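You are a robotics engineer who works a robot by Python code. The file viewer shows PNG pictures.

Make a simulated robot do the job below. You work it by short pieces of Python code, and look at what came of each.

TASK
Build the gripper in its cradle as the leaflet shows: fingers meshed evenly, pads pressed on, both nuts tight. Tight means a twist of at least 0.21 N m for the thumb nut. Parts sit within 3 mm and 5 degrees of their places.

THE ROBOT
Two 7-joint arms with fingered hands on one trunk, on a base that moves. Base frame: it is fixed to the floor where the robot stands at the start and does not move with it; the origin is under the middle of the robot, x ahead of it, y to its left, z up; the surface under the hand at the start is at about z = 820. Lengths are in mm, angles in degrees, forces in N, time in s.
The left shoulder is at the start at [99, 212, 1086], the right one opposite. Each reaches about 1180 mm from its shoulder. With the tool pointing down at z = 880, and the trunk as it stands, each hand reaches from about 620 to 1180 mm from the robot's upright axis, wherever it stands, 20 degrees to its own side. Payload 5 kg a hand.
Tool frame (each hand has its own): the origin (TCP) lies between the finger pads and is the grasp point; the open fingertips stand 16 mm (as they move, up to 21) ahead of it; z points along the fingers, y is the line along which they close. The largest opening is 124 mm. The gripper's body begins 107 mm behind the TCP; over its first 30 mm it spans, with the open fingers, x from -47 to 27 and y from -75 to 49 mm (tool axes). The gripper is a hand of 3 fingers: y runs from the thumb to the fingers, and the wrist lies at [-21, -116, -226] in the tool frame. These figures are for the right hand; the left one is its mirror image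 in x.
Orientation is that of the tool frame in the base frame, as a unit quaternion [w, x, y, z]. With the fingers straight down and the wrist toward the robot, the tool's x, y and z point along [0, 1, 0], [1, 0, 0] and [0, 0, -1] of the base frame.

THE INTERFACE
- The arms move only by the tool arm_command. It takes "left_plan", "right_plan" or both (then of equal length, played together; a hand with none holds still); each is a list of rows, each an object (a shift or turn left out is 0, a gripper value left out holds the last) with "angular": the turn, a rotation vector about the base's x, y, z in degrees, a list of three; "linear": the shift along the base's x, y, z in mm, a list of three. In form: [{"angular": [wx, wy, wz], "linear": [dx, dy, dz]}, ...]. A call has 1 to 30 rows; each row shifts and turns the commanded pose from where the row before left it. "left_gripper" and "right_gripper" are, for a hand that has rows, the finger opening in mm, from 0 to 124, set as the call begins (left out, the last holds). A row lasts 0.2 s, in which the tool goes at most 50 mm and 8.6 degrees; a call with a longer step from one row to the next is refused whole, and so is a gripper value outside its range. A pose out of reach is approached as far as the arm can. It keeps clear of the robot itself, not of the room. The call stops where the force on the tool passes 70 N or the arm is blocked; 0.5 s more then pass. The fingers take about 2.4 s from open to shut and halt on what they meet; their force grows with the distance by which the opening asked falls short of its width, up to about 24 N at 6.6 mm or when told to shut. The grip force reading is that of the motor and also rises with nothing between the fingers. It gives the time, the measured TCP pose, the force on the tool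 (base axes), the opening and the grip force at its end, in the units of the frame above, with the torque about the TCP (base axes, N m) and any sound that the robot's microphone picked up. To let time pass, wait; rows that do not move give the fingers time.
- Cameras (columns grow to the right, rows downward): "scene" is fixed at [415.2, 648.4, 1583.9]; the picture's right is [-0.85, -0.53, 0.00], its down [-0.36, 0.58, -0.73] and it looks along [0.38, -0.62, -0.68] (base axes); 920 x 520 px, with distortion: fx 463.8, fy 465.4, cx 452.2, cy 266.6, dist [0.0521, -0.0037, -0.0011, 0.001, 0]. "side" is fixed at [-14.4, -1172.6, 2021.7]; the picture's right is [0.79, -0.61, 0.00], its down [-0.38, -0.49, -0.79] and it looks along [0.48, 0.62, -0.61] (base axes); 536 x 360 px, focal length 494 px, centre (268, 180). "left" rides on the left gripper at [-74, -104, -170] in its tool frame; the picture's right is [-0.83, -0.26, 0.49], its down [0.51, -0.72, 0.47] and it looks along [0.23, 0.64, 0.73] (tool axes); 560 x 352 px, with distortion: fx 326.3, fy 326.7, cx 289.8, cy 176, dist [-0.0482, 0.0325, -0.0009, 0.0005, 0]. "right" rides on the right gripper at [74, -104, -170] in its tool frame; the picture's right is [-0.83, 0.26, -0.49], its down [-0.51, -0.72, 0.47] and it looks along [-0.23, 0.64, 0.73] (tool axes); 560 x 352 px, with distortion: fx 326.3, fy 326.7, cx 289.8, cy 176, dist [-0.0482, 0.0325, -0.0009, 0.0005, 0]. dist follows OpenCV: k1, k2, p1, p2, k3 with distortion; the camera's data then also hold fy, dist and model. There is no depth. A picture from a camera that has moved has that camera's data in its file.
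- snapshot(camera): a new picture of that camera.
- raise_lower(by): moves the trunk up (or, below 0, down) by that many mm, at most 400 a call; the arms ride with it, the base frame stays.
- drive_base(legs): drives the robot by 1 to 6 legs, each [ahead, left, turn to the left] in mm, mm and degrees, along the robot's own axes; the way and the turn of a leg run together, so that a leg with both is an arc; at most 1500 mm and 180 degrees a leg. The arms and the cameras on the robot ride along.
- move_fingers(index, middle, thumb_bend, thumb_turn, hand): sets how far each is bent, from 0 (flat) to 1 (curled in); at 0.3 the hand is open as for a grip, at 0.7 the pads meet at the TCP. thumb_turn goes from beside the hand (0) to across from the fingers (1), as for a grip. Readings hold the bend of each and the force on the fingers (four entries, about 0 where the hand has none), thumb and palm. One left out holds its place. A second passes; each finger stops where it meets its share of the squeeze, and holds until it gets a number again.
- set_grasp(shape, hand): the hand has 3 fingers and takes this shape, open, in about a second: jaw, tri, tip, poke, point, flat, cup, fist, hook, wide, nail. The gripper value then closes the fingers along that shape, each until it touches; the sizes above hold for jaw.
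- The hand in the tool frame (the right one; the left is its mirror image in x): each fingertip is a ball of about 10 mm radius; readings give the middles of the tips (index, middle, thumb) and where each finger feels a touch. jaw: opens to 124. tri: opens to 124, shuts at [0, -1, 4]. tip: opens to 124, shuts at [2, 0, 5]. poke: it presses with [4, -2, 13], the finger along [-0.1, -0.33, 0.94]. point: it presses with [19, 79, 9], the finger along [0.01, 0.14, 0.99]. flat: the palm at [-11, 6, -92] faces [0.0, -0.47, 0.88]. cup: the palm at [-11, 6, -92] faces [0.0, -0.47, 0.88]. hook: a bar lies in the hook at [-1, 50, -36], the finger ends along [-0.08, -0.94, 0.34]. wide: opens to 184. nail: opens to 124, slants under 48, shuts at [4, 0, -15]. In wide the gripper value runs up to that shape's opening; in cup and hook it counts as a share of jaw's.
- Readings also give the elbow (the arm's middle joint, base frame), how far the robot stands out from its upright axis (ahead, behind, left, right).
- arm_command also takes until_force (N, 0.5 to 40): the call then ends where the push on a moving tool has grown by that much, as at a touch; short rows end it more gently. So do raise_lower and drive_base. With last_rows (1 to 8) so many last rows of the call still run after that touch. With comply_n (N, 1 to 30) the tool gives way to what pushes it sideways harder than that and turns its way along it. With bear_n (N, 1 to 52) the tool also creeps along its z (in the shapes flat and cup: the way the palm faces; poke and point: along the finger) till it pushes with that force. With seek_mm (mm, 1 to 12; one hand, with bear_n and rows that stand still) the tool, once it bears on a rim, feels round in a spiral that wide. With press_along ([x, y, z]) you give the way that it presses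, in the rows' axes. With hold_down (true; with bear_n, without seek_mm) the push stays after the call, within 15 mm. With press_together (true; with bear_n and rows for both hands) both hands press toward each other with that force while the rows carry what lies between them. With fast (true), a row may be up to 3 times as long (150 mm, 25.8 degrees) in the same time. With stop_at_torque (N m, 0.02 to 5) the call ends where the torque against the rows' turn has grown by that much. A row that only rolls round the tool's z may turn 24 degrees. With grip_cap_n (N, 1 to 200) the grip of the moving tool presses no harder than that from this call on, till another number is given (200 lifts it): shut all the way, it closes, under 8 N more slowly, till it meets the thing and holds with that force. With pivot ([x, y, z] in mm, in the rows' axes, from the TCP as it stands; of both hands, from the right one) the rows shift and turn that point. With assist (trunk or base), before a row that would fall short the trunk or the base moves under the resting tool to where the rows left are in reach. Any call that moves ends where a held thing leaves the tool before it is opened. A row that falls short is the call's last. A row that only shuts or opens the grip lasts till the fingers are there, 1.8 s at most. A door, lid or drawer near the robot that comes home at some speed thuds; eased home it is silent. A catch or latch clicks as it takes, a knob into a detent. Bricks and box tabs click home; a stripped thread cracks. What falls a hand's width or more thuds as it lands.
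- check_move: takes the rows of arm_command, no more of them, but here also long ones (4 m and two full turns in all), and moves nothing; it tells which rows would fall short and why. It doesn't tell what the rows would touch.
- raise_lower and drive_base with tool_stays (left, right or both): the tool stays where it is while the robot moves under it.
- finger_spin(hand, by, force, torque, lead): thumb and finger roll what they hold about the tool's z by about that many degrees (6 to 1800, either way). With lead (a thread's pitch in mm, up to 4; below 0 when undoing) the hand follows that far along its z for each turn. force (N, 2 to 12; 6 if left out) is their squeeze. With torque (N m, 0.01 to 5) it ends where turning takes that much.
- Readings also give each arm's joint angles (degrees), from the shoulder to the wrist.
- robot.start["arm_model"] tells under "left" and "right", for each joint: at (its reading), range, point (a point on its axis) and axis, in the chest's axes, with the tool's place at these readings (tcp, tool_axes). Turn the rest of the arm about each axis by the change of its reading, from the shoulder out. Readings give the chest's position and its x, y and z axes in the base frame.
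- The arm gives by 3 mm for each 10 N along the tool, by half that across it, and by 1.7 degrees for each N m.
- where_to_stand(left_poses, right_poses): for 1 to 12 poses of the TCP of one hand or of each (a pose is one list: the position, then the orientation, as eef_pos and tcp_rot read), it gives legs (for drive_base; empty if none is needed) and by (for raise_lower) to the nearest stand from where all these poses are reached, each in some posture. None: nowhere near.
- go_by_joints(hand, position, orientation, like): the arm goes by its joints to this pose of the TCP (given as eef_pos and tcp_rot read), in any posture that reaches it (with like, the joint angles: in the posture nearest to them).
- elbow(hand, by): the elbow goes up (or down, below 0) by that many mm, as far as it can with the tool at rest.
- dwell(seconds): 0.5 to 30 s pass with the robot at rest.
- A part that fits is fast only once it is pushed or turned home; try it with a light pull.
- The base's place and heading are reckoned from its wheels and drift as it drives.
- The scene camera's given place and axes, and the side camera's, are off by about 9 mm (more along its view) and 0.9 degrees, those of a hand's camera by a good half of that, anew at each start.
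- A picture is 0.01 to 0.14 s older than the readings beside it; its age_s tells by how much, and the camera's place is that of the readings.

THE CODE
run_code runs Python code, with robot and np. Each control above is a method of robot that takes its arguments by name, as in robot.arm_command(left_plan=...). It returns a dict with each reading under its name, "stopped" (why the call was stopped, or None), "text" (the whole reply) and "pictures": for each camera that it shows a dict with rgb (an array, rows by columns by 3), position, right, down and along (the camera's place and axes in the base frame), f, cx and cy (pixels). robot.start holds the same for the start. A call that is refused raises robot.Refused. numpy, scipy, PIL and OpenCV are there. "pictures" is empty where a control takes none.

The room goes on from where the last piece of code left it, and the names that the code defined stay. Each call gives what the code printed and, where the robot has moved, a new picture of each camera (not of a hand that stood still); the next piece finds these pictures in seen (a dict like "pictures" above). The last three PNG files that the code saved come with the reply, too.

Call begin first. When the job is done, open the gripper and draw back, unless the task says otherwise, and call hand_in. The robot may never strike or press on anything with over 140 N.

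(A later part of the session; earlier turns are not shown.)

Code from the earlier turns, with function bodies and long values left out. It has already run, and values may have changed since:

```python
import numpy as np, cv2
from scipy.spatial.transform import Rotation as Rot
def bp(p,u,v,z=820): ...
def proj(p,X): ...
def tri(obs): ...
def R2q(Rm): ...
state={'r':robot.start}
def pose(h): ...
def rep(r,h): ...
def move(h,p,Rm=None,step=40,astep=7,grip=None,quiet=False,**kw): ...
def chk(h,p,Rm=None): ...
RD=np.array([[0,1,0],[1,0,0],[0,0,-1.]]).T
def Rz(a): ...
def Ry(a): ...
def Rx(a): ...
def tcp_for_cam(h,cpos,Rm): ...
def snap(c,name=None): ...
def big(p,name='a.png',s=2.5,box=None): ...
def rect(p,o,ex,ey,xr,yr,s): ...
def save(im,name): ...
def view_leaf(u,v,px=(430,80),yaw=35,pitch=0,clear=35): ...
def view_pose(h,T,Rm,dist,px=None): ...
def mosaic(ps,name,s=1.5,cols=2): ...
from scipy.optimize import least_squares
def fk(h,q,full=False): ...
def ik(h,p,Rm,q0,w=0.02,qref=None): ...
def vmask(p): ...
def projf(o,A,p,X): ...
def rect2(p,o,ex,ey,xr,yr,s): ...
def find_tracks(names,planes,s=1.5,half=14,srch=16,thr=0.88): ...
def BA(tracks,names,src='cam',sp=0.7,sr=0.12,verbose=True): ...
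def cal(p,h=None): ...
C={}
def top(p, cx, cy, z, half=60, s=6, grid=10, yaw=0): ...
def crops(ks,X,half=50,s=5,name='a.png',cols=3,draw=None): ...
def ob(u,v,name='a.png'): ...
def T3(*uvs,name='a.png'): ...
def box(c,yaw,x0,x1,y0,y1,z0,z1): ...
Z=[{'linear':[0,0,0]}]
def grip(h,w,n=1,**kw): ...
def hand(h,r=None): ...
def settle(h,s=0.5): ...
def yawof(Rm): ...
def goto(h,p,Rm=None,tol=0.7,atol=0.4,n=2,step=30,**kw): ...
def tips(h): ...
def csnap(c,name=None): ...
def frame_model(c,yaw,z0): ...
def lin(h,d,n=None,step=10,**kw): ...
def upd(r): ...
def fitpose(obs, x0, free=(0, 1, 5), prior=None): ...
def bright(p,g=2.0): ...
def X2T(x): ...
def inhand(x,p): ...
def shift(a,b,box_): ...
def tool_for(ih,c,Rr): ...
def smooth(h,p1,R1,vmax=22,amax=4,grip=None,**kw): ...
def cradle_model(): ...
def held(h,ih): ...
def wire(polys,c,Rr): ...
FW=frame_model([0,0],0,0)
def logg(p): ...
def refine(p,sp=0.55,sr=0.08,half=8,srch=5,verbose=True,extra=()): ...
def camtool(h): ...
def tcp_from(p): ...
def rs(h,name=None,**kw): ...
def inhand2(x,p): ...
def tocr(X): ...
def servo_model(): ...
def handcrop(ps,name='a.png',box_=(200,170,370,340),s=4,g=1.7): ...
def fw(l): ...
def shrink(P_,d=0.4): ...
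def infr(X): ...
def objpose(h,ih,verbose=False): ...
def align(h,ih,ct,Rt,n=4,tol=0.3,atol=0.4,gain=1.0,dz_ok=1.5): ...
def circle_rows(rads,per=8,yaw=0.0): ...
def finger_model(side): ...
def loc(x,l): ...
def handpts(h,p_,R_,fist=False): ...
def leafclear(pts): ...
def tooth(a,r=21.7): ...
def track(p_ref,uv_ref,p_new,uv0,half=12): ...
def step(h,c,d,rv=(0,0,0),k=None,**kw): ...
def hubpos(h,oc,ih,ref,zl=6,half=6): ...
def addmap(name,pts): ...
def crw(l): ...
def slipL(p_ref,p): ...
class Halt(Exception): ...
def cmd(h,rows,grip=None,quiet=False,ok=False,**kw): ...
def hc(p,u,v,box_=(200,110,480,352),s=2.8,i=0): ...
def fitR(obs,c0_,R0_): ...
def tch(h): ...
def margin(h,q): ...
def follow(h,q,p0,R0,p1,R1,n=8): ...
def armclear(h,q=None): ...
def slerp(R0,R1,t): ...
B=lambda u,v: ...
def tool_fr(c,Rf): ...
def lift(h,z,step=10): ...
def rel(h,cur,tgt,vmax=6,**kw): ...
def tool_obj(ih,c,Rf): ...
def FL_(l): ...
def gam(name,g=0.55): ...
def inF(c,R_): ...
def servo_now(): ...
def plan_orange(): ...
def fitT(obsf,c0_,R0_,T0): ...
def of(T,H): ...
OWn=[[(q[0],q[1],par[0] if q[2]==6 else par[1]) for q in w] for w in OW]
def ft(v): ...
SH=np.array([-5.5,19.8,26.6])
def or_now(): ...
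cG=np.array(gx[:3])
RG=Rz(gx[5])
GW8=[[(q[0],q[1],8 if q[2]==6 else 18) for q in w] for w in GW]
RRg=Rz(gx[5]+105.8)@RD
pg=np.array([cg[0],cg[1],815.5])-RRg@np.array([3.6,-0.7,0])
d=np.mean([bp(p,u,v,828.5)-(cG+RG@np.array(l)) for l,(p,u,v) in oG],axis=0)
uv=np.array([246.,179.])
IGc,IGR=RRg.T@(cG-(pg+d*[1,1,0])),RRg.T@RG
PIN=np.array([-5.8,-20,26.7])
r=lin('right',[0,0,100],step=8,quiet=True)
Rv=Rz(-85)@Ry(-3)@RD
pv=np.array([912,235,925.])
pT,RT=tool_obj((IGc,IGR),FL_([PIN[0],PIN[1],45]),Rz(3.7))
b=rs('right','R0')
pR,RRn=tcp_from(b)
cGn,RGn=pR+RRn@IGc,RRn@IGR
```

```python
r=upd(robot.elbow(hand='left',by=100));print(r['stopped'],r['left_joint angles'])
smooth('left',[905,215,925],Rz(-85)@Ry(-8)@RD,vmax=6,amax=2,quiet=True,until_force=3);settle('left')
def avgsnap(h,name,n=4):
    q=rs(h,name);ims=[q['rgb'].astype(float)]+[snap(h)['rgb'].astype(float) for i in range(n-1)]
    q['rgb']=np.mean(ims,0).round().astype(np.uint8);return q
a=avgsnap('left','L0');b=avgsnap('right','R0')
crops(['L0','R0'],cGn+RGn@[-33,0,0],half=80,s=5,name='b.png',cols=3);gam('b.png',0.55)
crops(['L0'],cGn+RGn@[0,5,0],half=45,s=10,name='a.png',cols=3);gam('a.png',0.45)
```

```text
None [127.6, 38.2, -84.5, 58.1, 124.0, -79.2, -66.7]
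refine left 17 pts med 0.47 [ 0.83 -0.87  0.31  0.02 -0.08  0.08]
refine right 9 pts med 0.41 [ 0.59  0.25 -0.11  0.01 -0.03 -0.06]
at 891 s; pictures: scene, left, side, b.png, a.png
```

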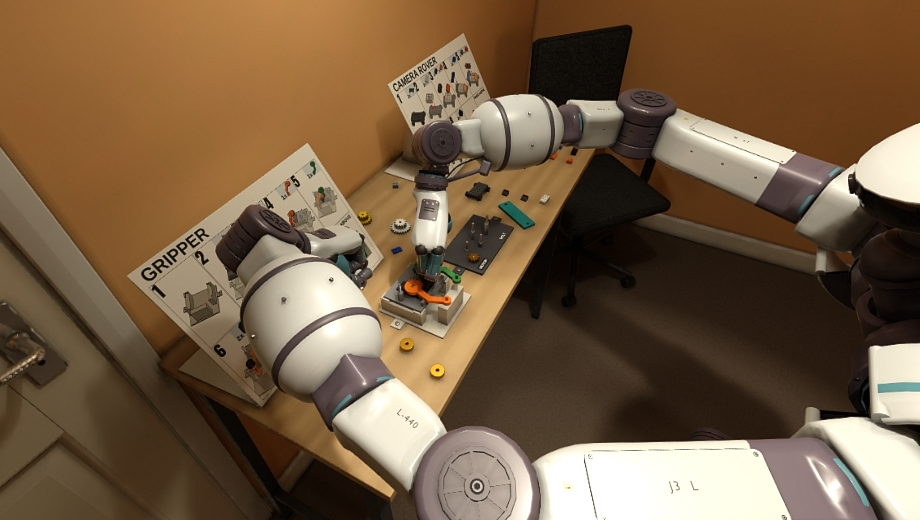

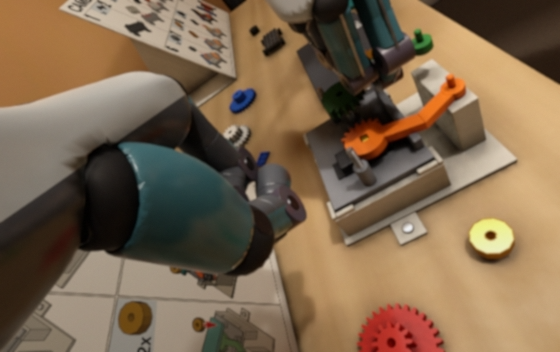

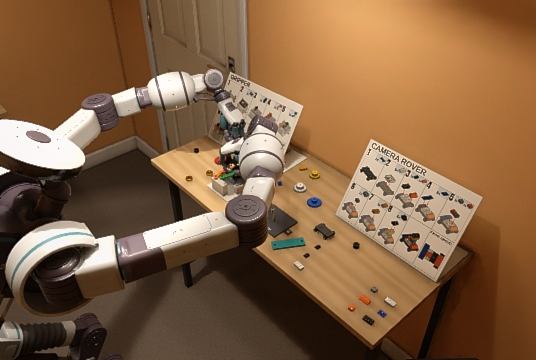

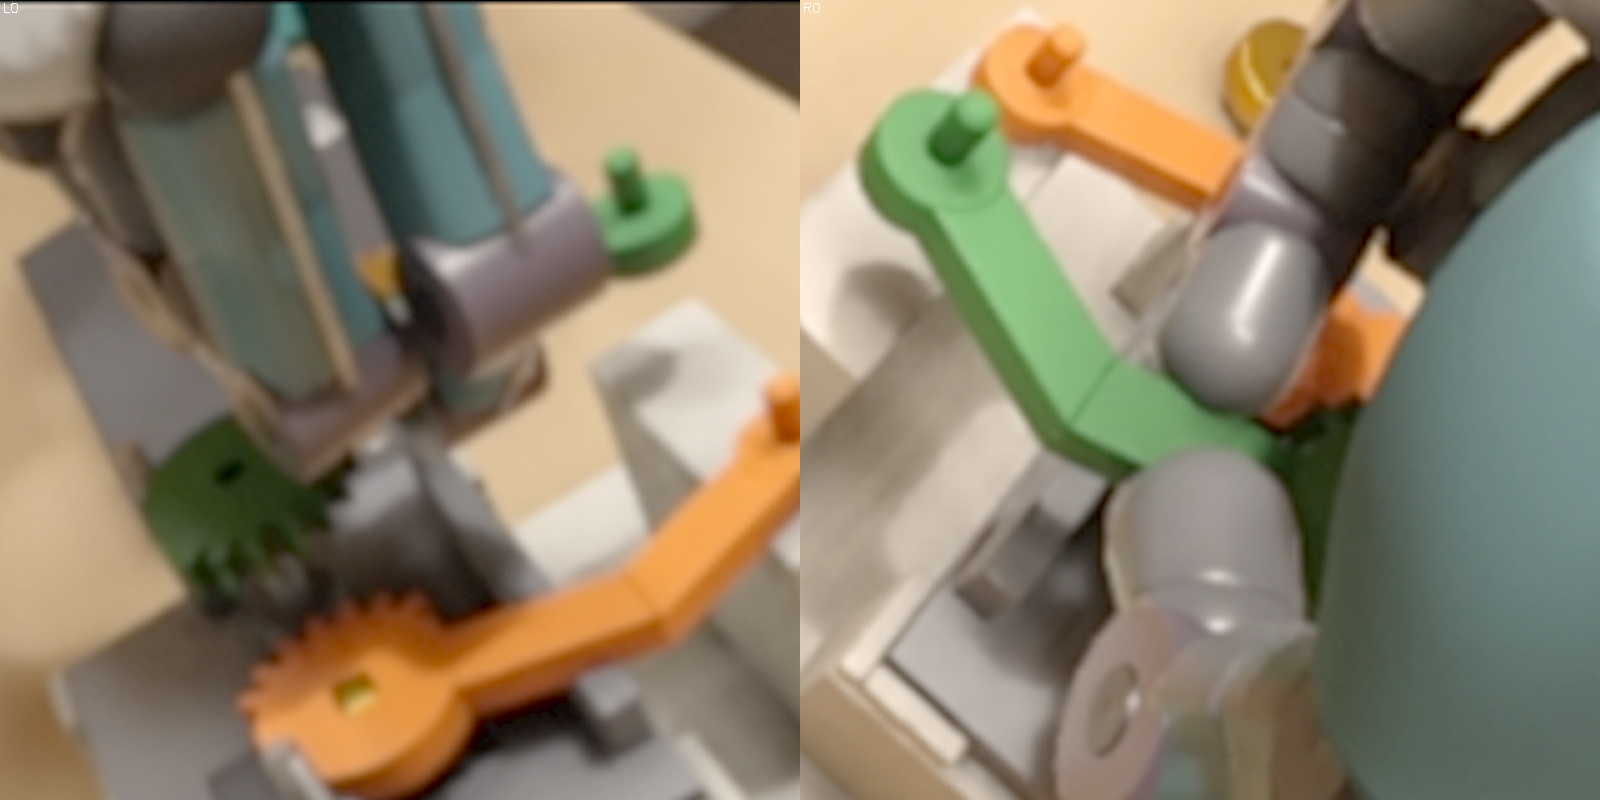

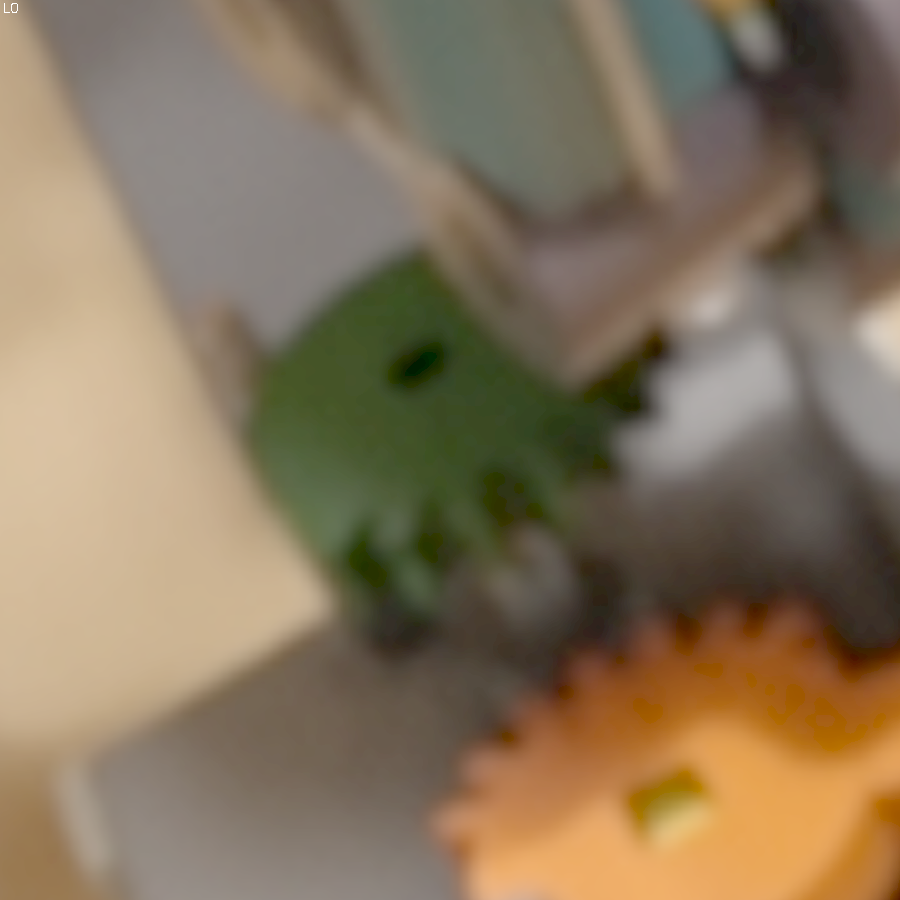

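```python
oG=[((0,0,8),ob(418,364)),((-78,0,18),B(620,159)),((-78,0,8),B(634,210)),((-78,0,18),B(978,108)),((-78,0,8),B(945,152)),((-45.2,-6.6,8),B(1113,356)),((-45.2,-19.2,8),B(1072,422)),((-45.2,-19.2,0),B(1049,444))]
c6,R6=fitR(oG,cGn,RGn);print(inF(c6,R6))
X,e=tri([B(782,386),B(1069,39)]);print('orange peg',infr(X),e)
OWf=wire(OWn,FL_([SH[0],SH[1],18.8]),Rz(3.7))
crops(['L0','R0'],cGn+RGn@[-33,10,-10],half=100,s=4,name='b.png',cols=3,draw=wire(GW8,c6,R6)+OWf+wire(FW,FL_([0,0,0]),Rz(3.7)));gam('b.png',0.6)
```

```text
fit [826.62  89.42 900.42] drot [-3.52 -1.29  2.65] rms 0.54
(array([ -6.4, -18.7,  43.9]), array([-3.5, -1. ,  2.6]))
orange peg [-84.1  20.   37. ] [0.1, 0.1]
at 891 s; pictures: b.png
```

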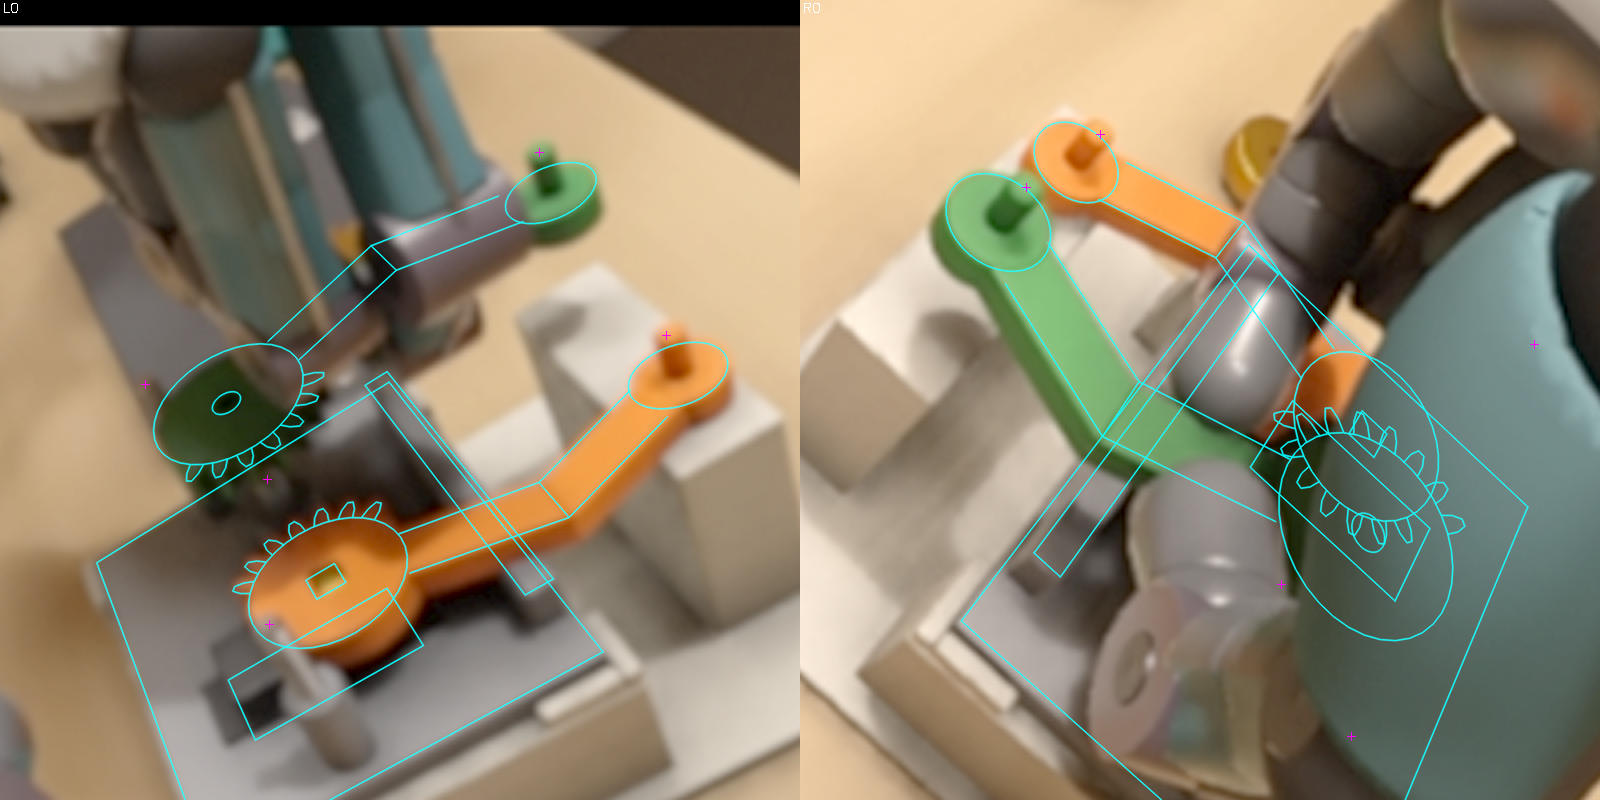

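```python
pR,RRn=tcp_from(b);IGc,IGR=RRn.T@(c6-pR),RRn.T@R6
PIN=np.array([-6.2,-20,26.7])
ct=FL_([PIN[0],PIN[1],30]);Rt=Rz(3.7)@Rx(-0.7)@Ry(0.7)
r=step('right',c6+pose('right')[0]-pR,ct-c6,Rot.from_matrix(Rt@R6.T).as_rotvec(degrees=True));print(state['r']['right_mean force'],tch('right'))
a=avgsnap('left','L1');b=avgsnap('right','R1');pR,RRn=tcp_from(b);cGn,RGn=pR+RRn@IGc,RRn@IGR;print(inF(cGn,RGn))
crops(['L1','R1'],ct+Rt@[-33,0,0],half=80,s=5,name='b.png',cols=3,draw=wire(GW8,ct,Rt));gam('b.png',0.55)
crops(['L1'],ct+[0,10,0],half=45,s=10,name='a.png',cols=3,draw=wire(GW8,ct,Rt)[:0]+[[ct+Rt@[0,0,8]],[FL_([SH[0],SH[1],26.7])]]);gam('a.png',0.45)
```

```text
[-0.07, 0.05, -0.4] [[4.9, 4.0, -10.6], None, [3.7, -8.1, -11.3]]
refine left 17 pts med 0.45 [ 0.83 -0.85  0.3   0.02 -0.09  0.07]
refine: few points 2
(array([ -7.6, -18.8,  30.5]), array([-0.7,  0.7, -0. ]))
at 893 s; pictures: scene, right, side, b.png, a.png
```

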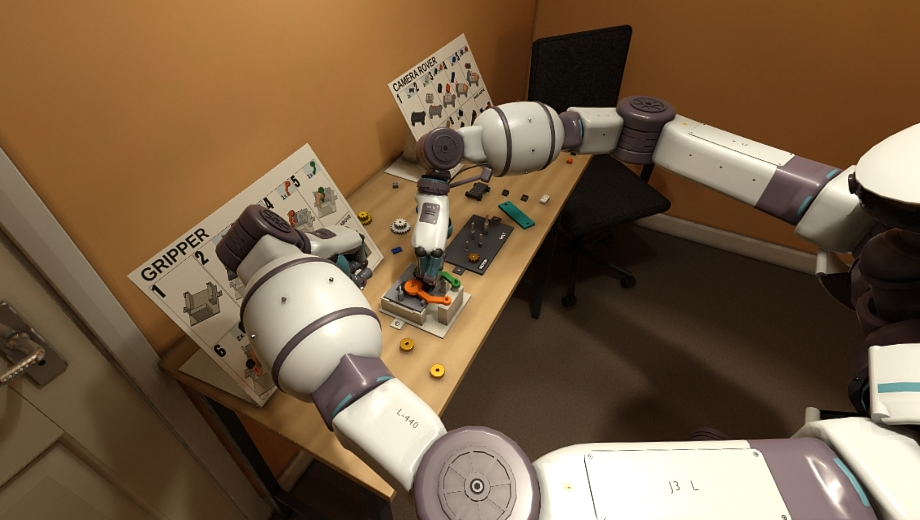

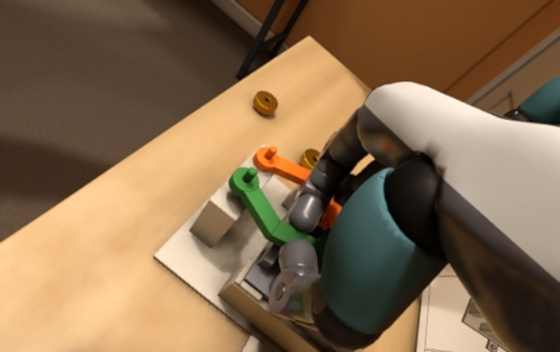

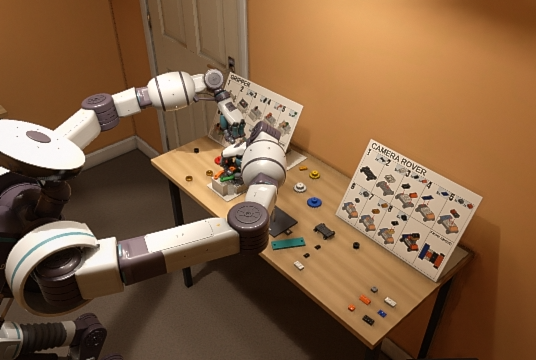

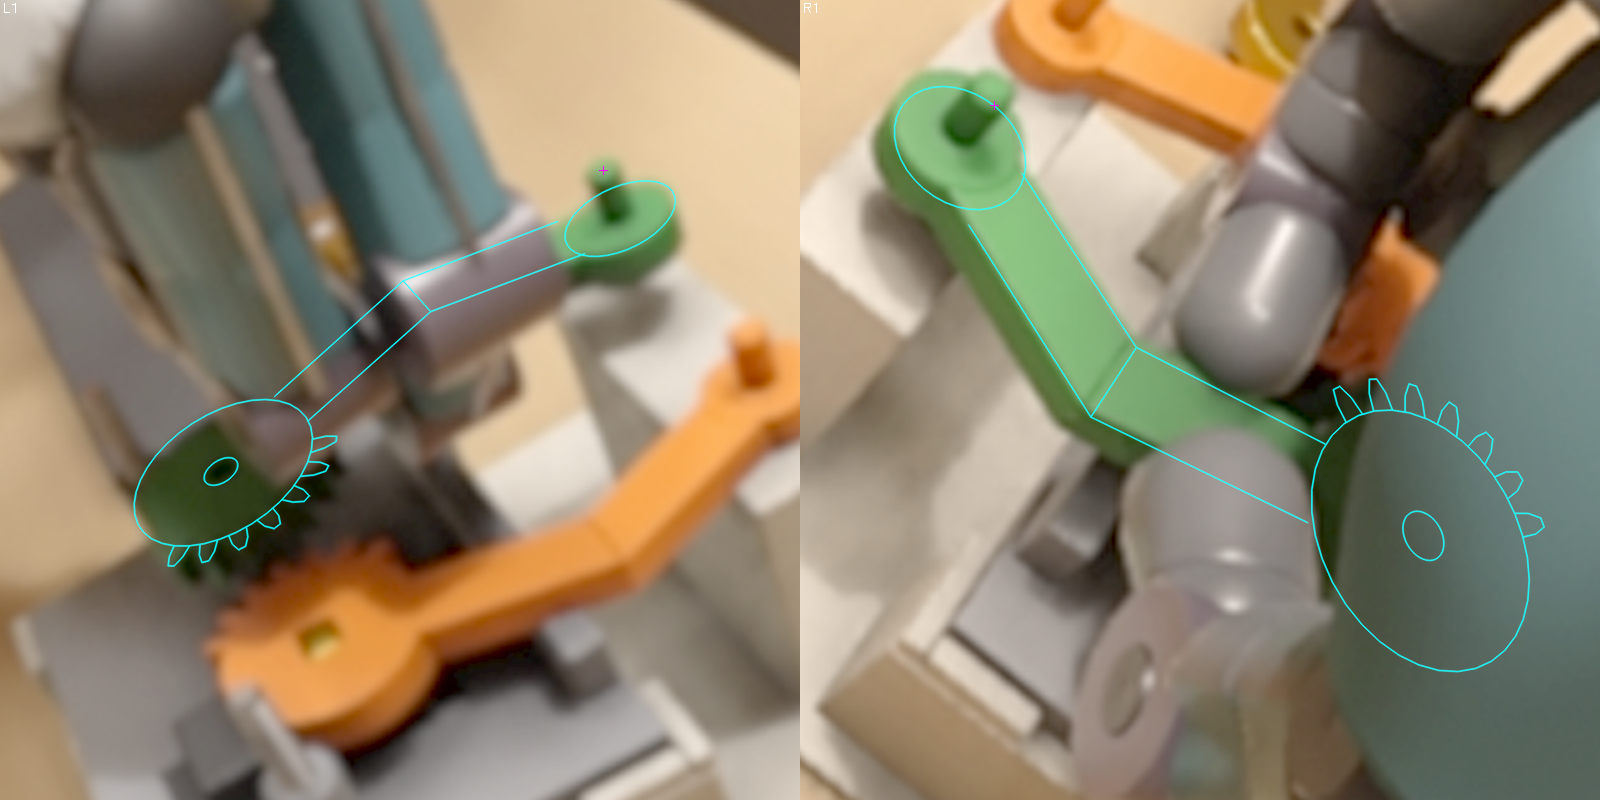

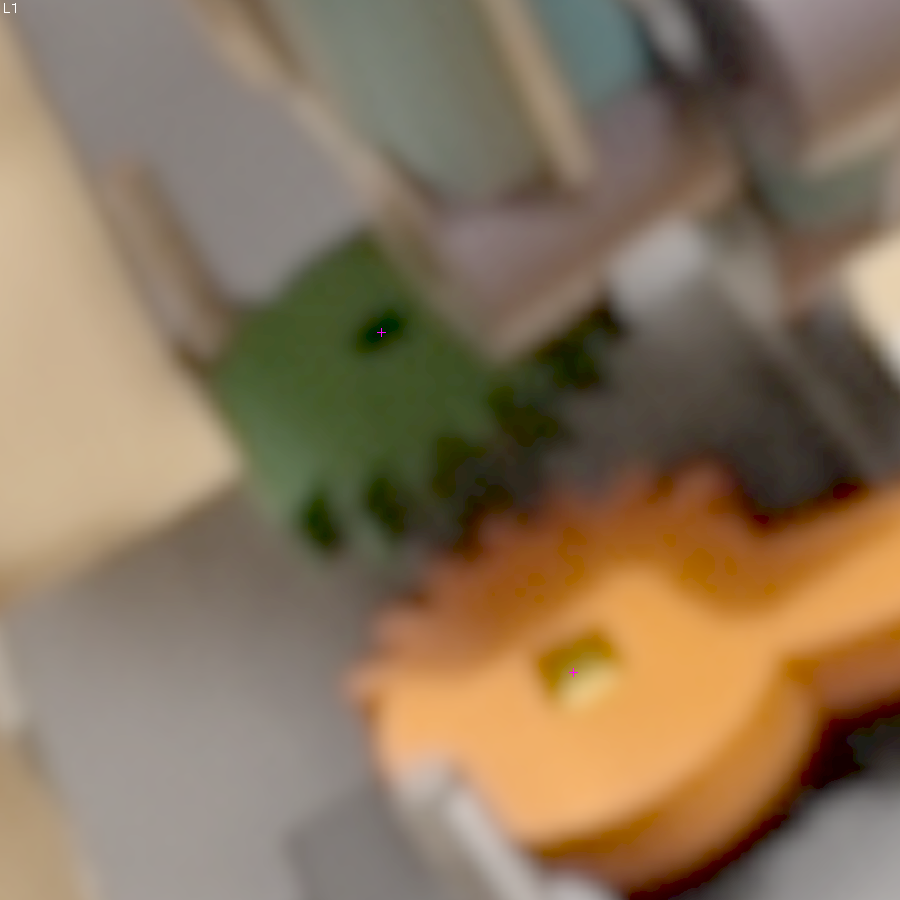

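```python
ref=C['L1'];uvh=proj(ref,ct+Rt@[6,3,8])[0];uvt=proj(ref,ct+Rt@[-78,0,13])[0]
dzh=proj(ref,ct+Rt@[6,3,7])[0]-uvh;dzt=proj(ref,ct+Rt@[-78,0,12])[0]-uvt
def ghub(dz):
    q=csnap('left');u,c1_=track(ref,uvh,q,uvh+dzh*dz,half=9);v,c2_=track(ref,uvt,q,uvt+dzt*dz,half=8)
    def dec(du,dd): return round(float(du@dd/(dd@dd)),1),round(float((du[0]*dd[1]-du[1]*dd[0])/np.linalg.norm(dd)),1)
    return dec(u-uvh,dzh),round(c1_,2),dec(v-uvt,dzt),round(c2_,2)
tot=0
for i in range(6):
    r=lin('right',[0,0,-1.2],n=1,quiet=True);r=settle('right');tot+=1.2
    g=ghub(tot);print(round(tot,1),g,r['right_mean force'],tch('right'))
    if r['right_mean force'][2]>0.8 or tot-g[0][0]>2: break
a=avgsnap('left','L2');b=avgsnap('right','R2')
c_=ct-[0,0,tot]
crops(['L2','R2'],c_+Rt@[-33,0,0],half=80,s=5,name='b.png',cols=3,draw=wire(GW8,c_,Rt));gam('b.png',0.55)
```

```text
1.2 ((0.9, 0.0), 0.99, (1.2, -0.1), 1.0) [0.57, -0.16, 0.1] [[4.6, 4.2, -11.3], None, [2.2, -8.0, -11.6]]
2.4 ((1.5, 0.2), 0.97, (2.3, -0.1), 1.0) [0.35, -0.14, -0.49] [[4.8, 3.7, -10.9], None, [3.7, -8.4, -11.7]]
3.6 ((1.9, 0.6), 0.96, (4.8, 0.1), 1.0) [0.08, -0.14, 0.24] [[3.8, 4.1, -11.2], None, [3.2, -8.1, -12.1]]
4.8 ((2.2, 0.4), 0.94, (7.6, 0.1), 1.0) [0.29, 0.52, -0.1] [[4.1, 3.1, -10.0], None, [2.2, -8.1, -12.0]]
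refine left 13 pts med 0.62 [ 0.78 -0.36  0.02 -0.04 -0.06  0.11]
refine: few points 1
at 897 s; pictures: scene, right, side, b.png
```

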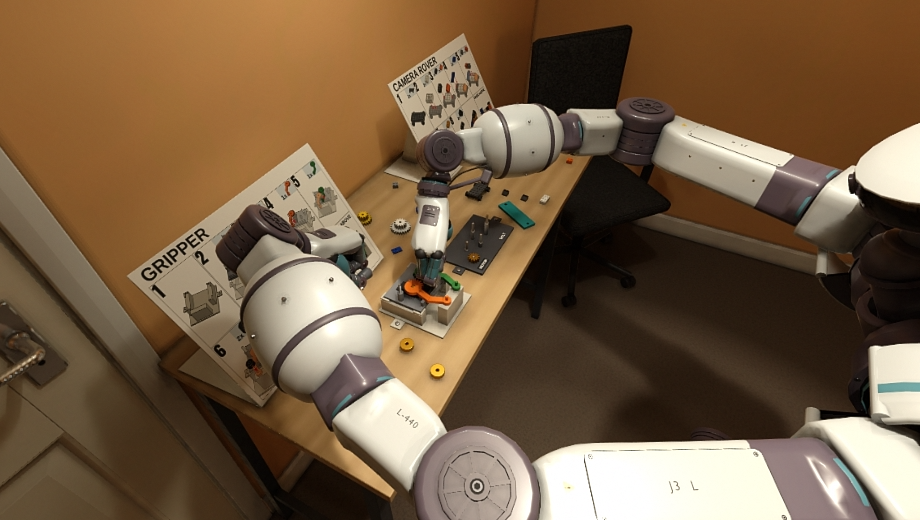

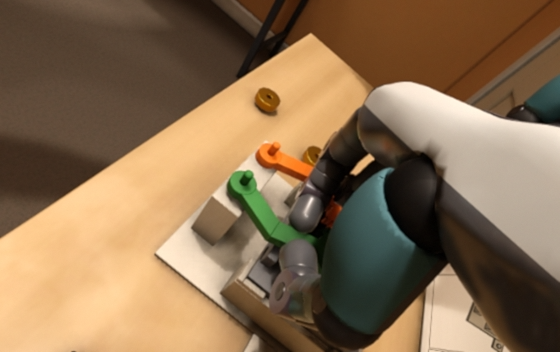

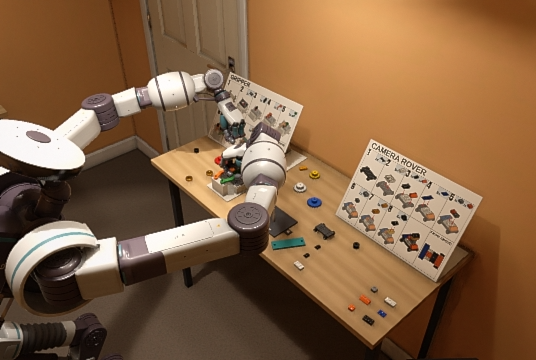

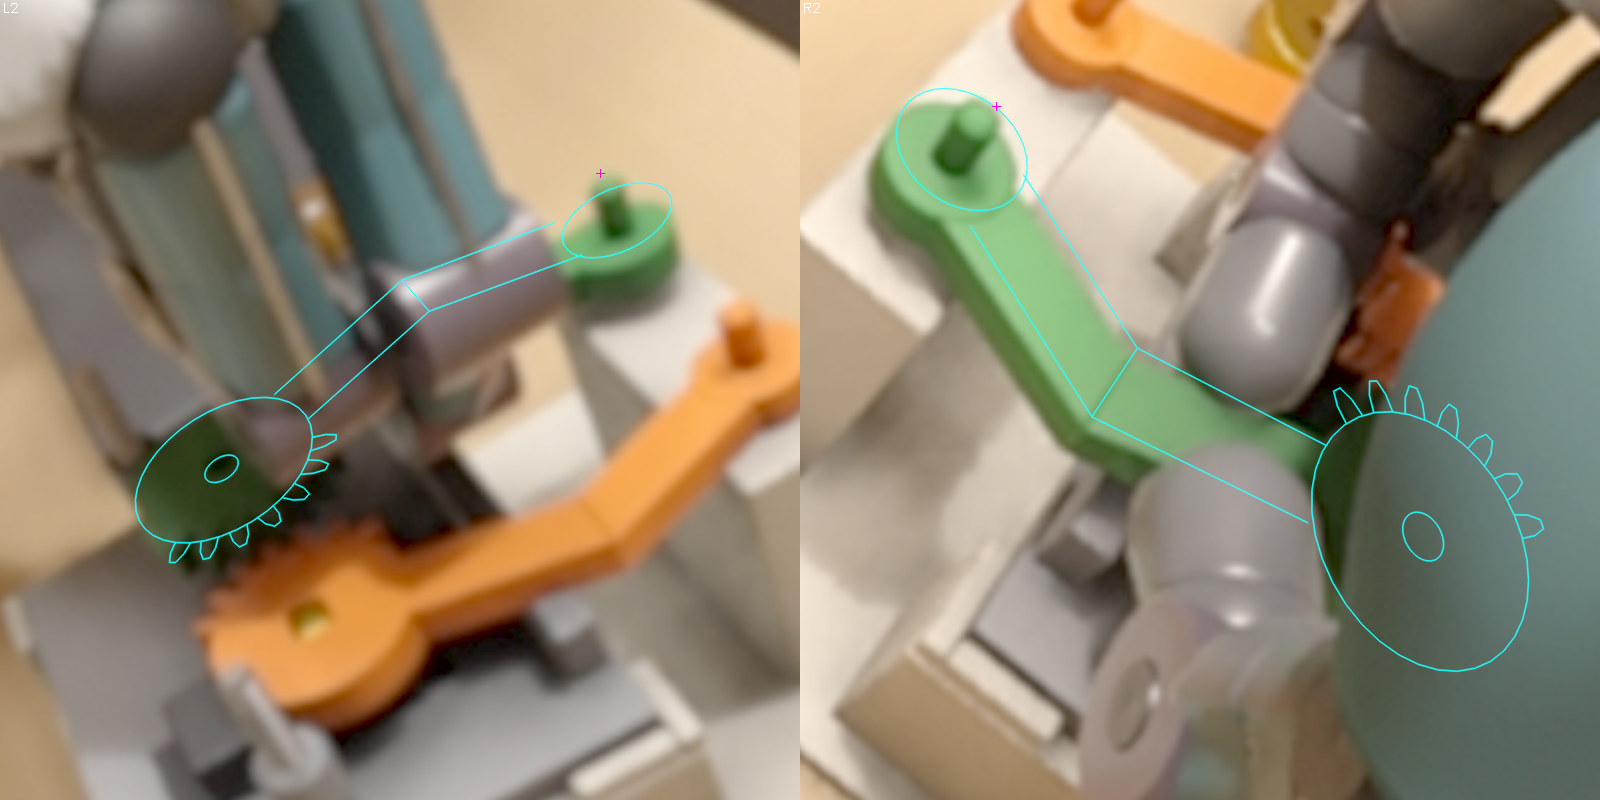

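```python
def regcam(refp,q,Xs,half=9):
    uvs=[]
    for X in Xs:
        u0=proj(refp,X)[0];u,c_=track(refp,u0,q,proj(q,X)[0],half=half)
        if c_>0.9: uvs.append((X,u))
    def f(v):
        qq=dict(q);qq['position']=np.array(q['position'])+v
        return np.r_[np.concatenate([proj(qq,X)[0]-u for X,u in uvs])/0.3,v/1.0]
    s=least_squares(f,np.zeros(3));qq=dict(q);qq['position']=np.array(q['position'])+s.x
    print('reg',len(uvs),s.x.round(2),np.abs(s.fun[:-3]*0.3).mean().round(2));return qq
print(C['R0'].keys())
Xs=[FL_([-84.1,20,33]),bp(C['R0'],152,253,824),bp(C['R0'],271,104,832.4),FL_([-48,-60,3]),bp(C['R0'],323,37,820.5)]
for k in('R1','R2'): C[k+'r']=regcam(C['R0'],C[k],Xs)
C['L2']['position'],C['L2']['right'],C['L2']['down'],C['L2']['along']=[C['L1'][k] for k in('position','right','down','along')]
crops(['L2','R2r'],c_+Rt@[-33,0,0],half=80,s=5,name='b.png',cols=3);gam('b.png',0.55)
crops(['L2'],ct+[0,10,0],half=45,s=10,name='a.png',cols=3,draw=[[FL_([PIN[0],PIN[1],34.7])],[FL_([SH[0],SH[1],26.7])]]);gam('a.png',0.45)
```

```text
dict_keys(['position', 'right', 'down', 'along', 'f', 'cx', 'cy', 'fy', 'dist', 'model', 'age_s', 'rgb', 'tcp', 'hand', 'cam', 'calibrated', 'lg'])
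reg 5 [ 1.9 -1.9 -0.5] 0.18
reg 5 [ 0.5 -0.6 -0.5] 0.16
at 897 s; pictures: b.png, a.png
```

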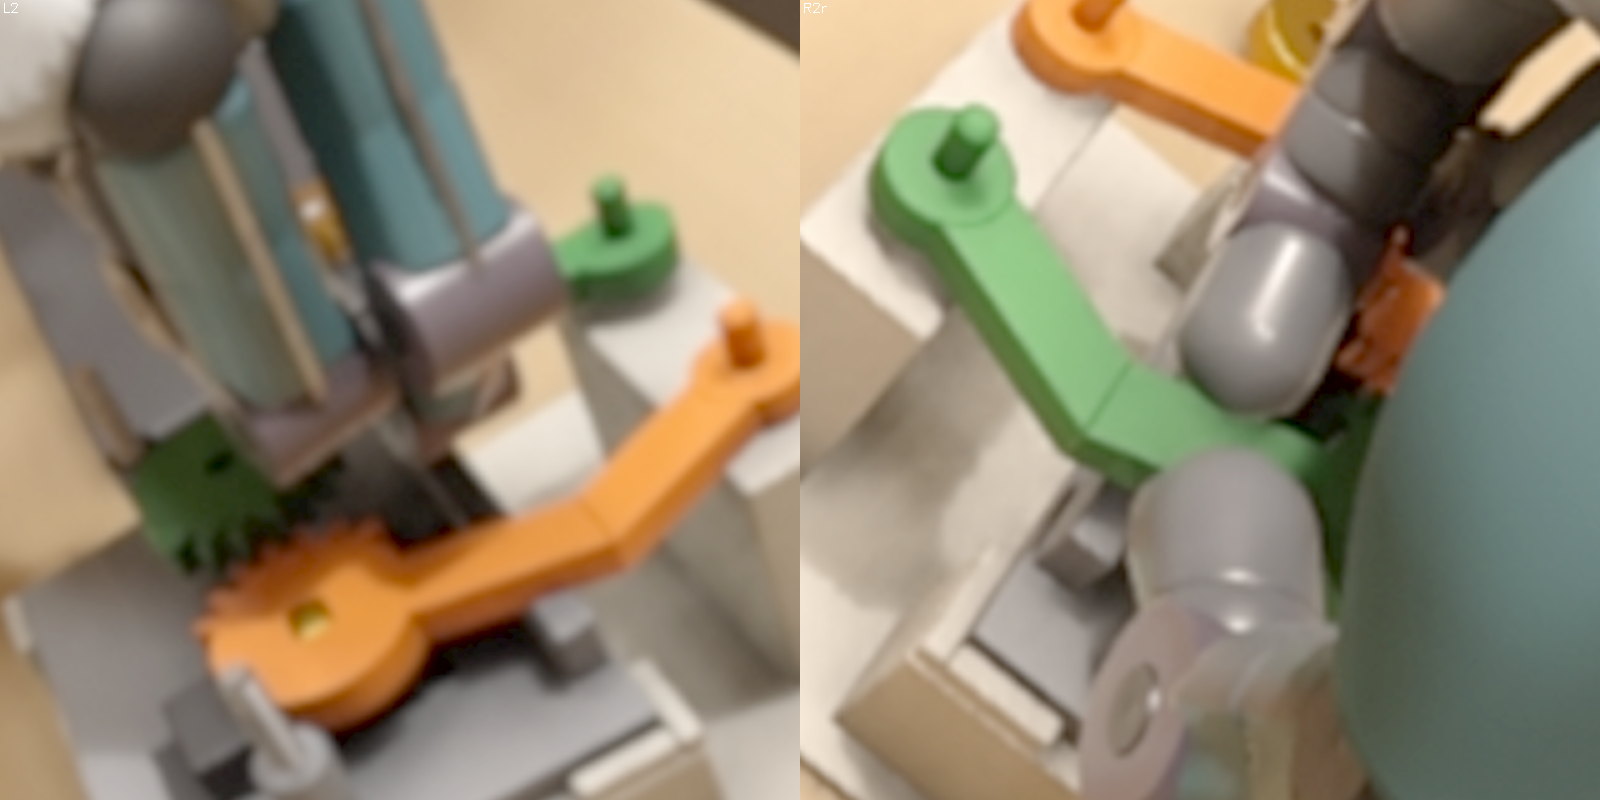

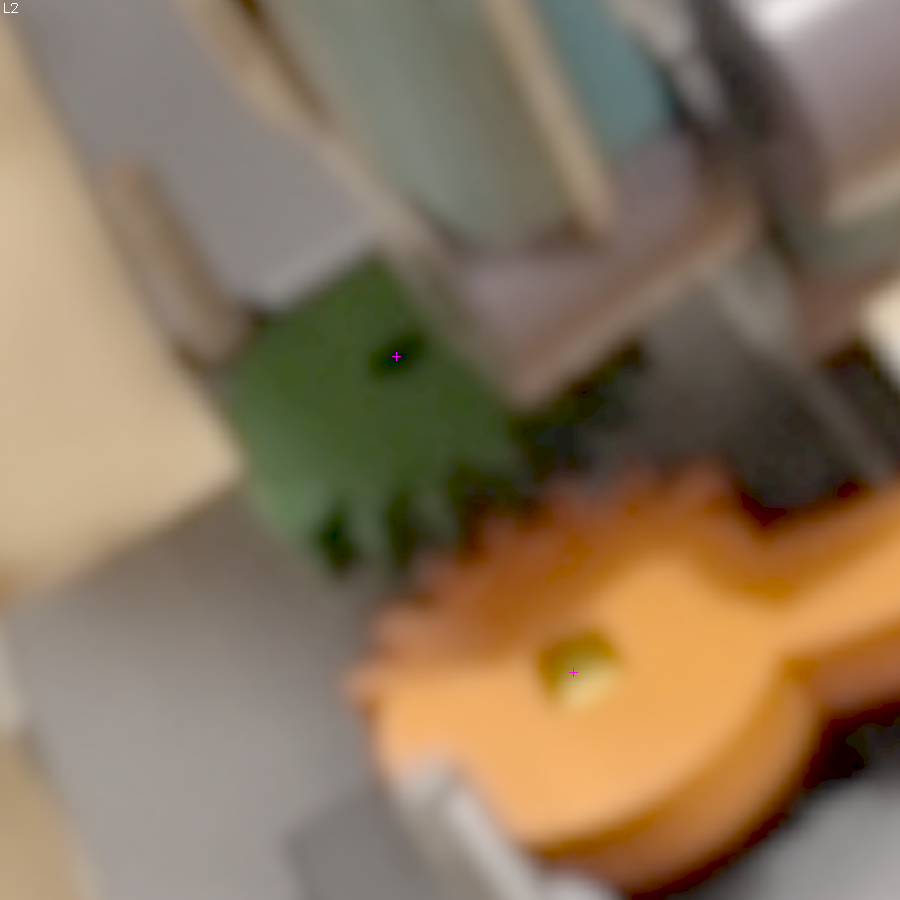

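```python
oG=[((0,0,8),ob(397,355)),((-78,0,18),B(609,188)),((-78,0,8),B(620,236)),((-78,0,18),B(976,121)),((-78,0,8),B(951,166)),((-45.2,-6.6,8),B(1130,363)),((-45.2,-19.2,8),B(1087,431)),((-45.2,-19.2,0),B(1066,452))]
c6,R6=fitR(oG,c_,Rt);print(inF(c6,R6),'tip',infr(c6+R6@[-78,0,0]))
X,e=tri([B(739,313),(C['R2r'],*track(C['R0'],proj(C['R0'],FL_([-84.1,20,37]))[0],C['R2r'],proj(C['R2r'],FL_([-84.1,20,37]))[0],half=6)[0])]);print('orange peg',infr(X),e)
crops(['L2','R2r'],c_+Rt@[-20,10,0],half=70,s=6,name='b.png',cols=3,draw=wire(GW8,c6,R6)+wire(OWn,FL_([SH[0]-0.4,SH[1],18.8]),Rz(3.6)));gam('b.png',0.55)
```

```text
fit [827.62  88.58 883.43] drot [ 2.6  -4.    0.76] rms 0.6
(array([ -5.5, -19.6,  26.9]), array([ 1.6, -3.5,  0.8])) tip [-83.3 -20.6  22.2]
orange peg [-84.   20.4  36.9] [0.2, 0.2]
at 897 s; pictures: b.png
```

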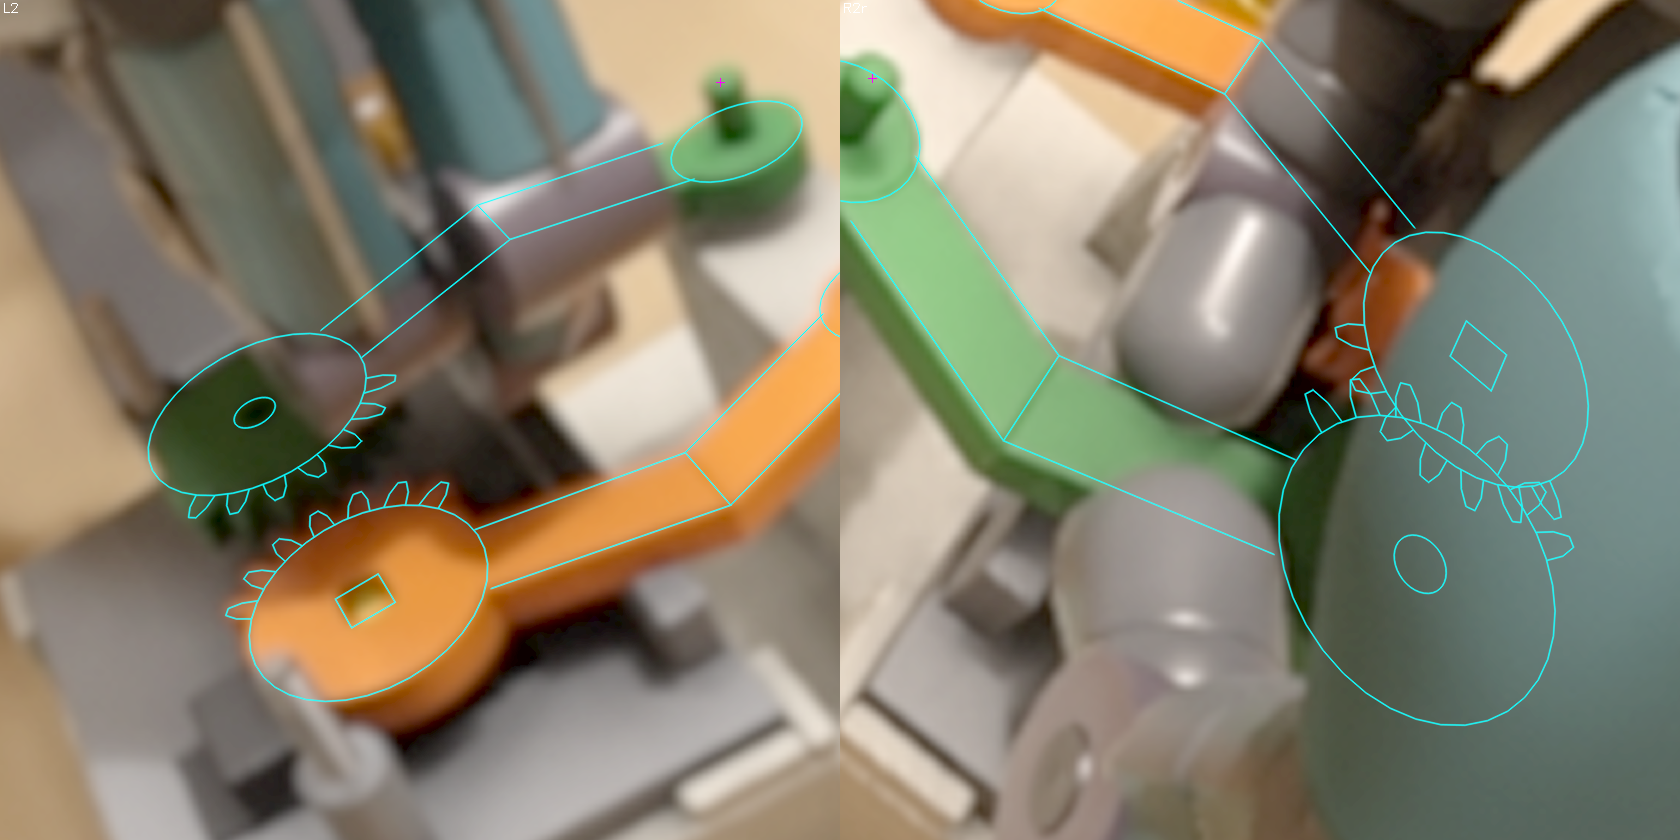

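```python
cpv=c6+pose('right')[0]-tcp_from(C['R2r'])[0]
r=step('right',cpv,Rz(3.7)@np.array([-0.8,-0.5,0]),[0,0,-0.6]);print(ghub(3),state['r']['right_mean force'])
for i in range(3):
    r=lin('right',[0,0,-1.0],n=1,quiet=True);r=settle('right');tot+=1.0
    g=ghub(4+i);print(round(tot,1),g,r['right_mean force'],tch('right'))
    if r['right_mean force'][2]>1.0: break
def lsnap(name,refk='L1'):
    q=csnap('left');ims=[q['rgb'].astype(float)]+[snap('left')['rgb'].astype(float) for i in range(3)]
    q['rgb']=np.mean(ims,0).round().astype(np.uint8)
    for k in('position','right','down','along'): q[k]=C[refk][k]
    C[name]=q;return q
lsnap('L3');C['R3']=regcam(C['R0'],csnap('right'),Xs)
crops(['L3','R3'],c_+Rt@[-33,0,0],half=80,s=5,name='b.png',cols=3);gam('b.png',0.55)
crops(['L3'],ct+[0,10,0],half=45,s=10,name='a.png',cols=3,draw=[[FL_([PIN[0],PIN[1],34.7])],[FL_([PIN[0],PIN[1],26.7])],[FL_([SH[0],SH[1],26.7])]]);gam('a.png',0.45)
```

```text
((2.0, 1.3), 0.98, (8.2, 1.0), 1.0) [0.16, 0.11, 0.09]
5.8 ((2.1, 1.3), 0.98, (9.8, 1.0), 0.99) [-0.32, 0.09, 0.83] [[2.8, 4.5, -9.9], None, [3.0, -8.0, -12.3]]
6.8 ((2.2, 1.1), 0.97, (9.8, 0.8), 0.99) [0.21, 0.33, 1.76] [[2.8, 4.2, -9.1], None, [2.7, -8.1, -13.0]]
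reg 5 [ 0.8 -1.8  0.6] 0.21
at 900 s; pictures: scene, side, b.png, a.png
```

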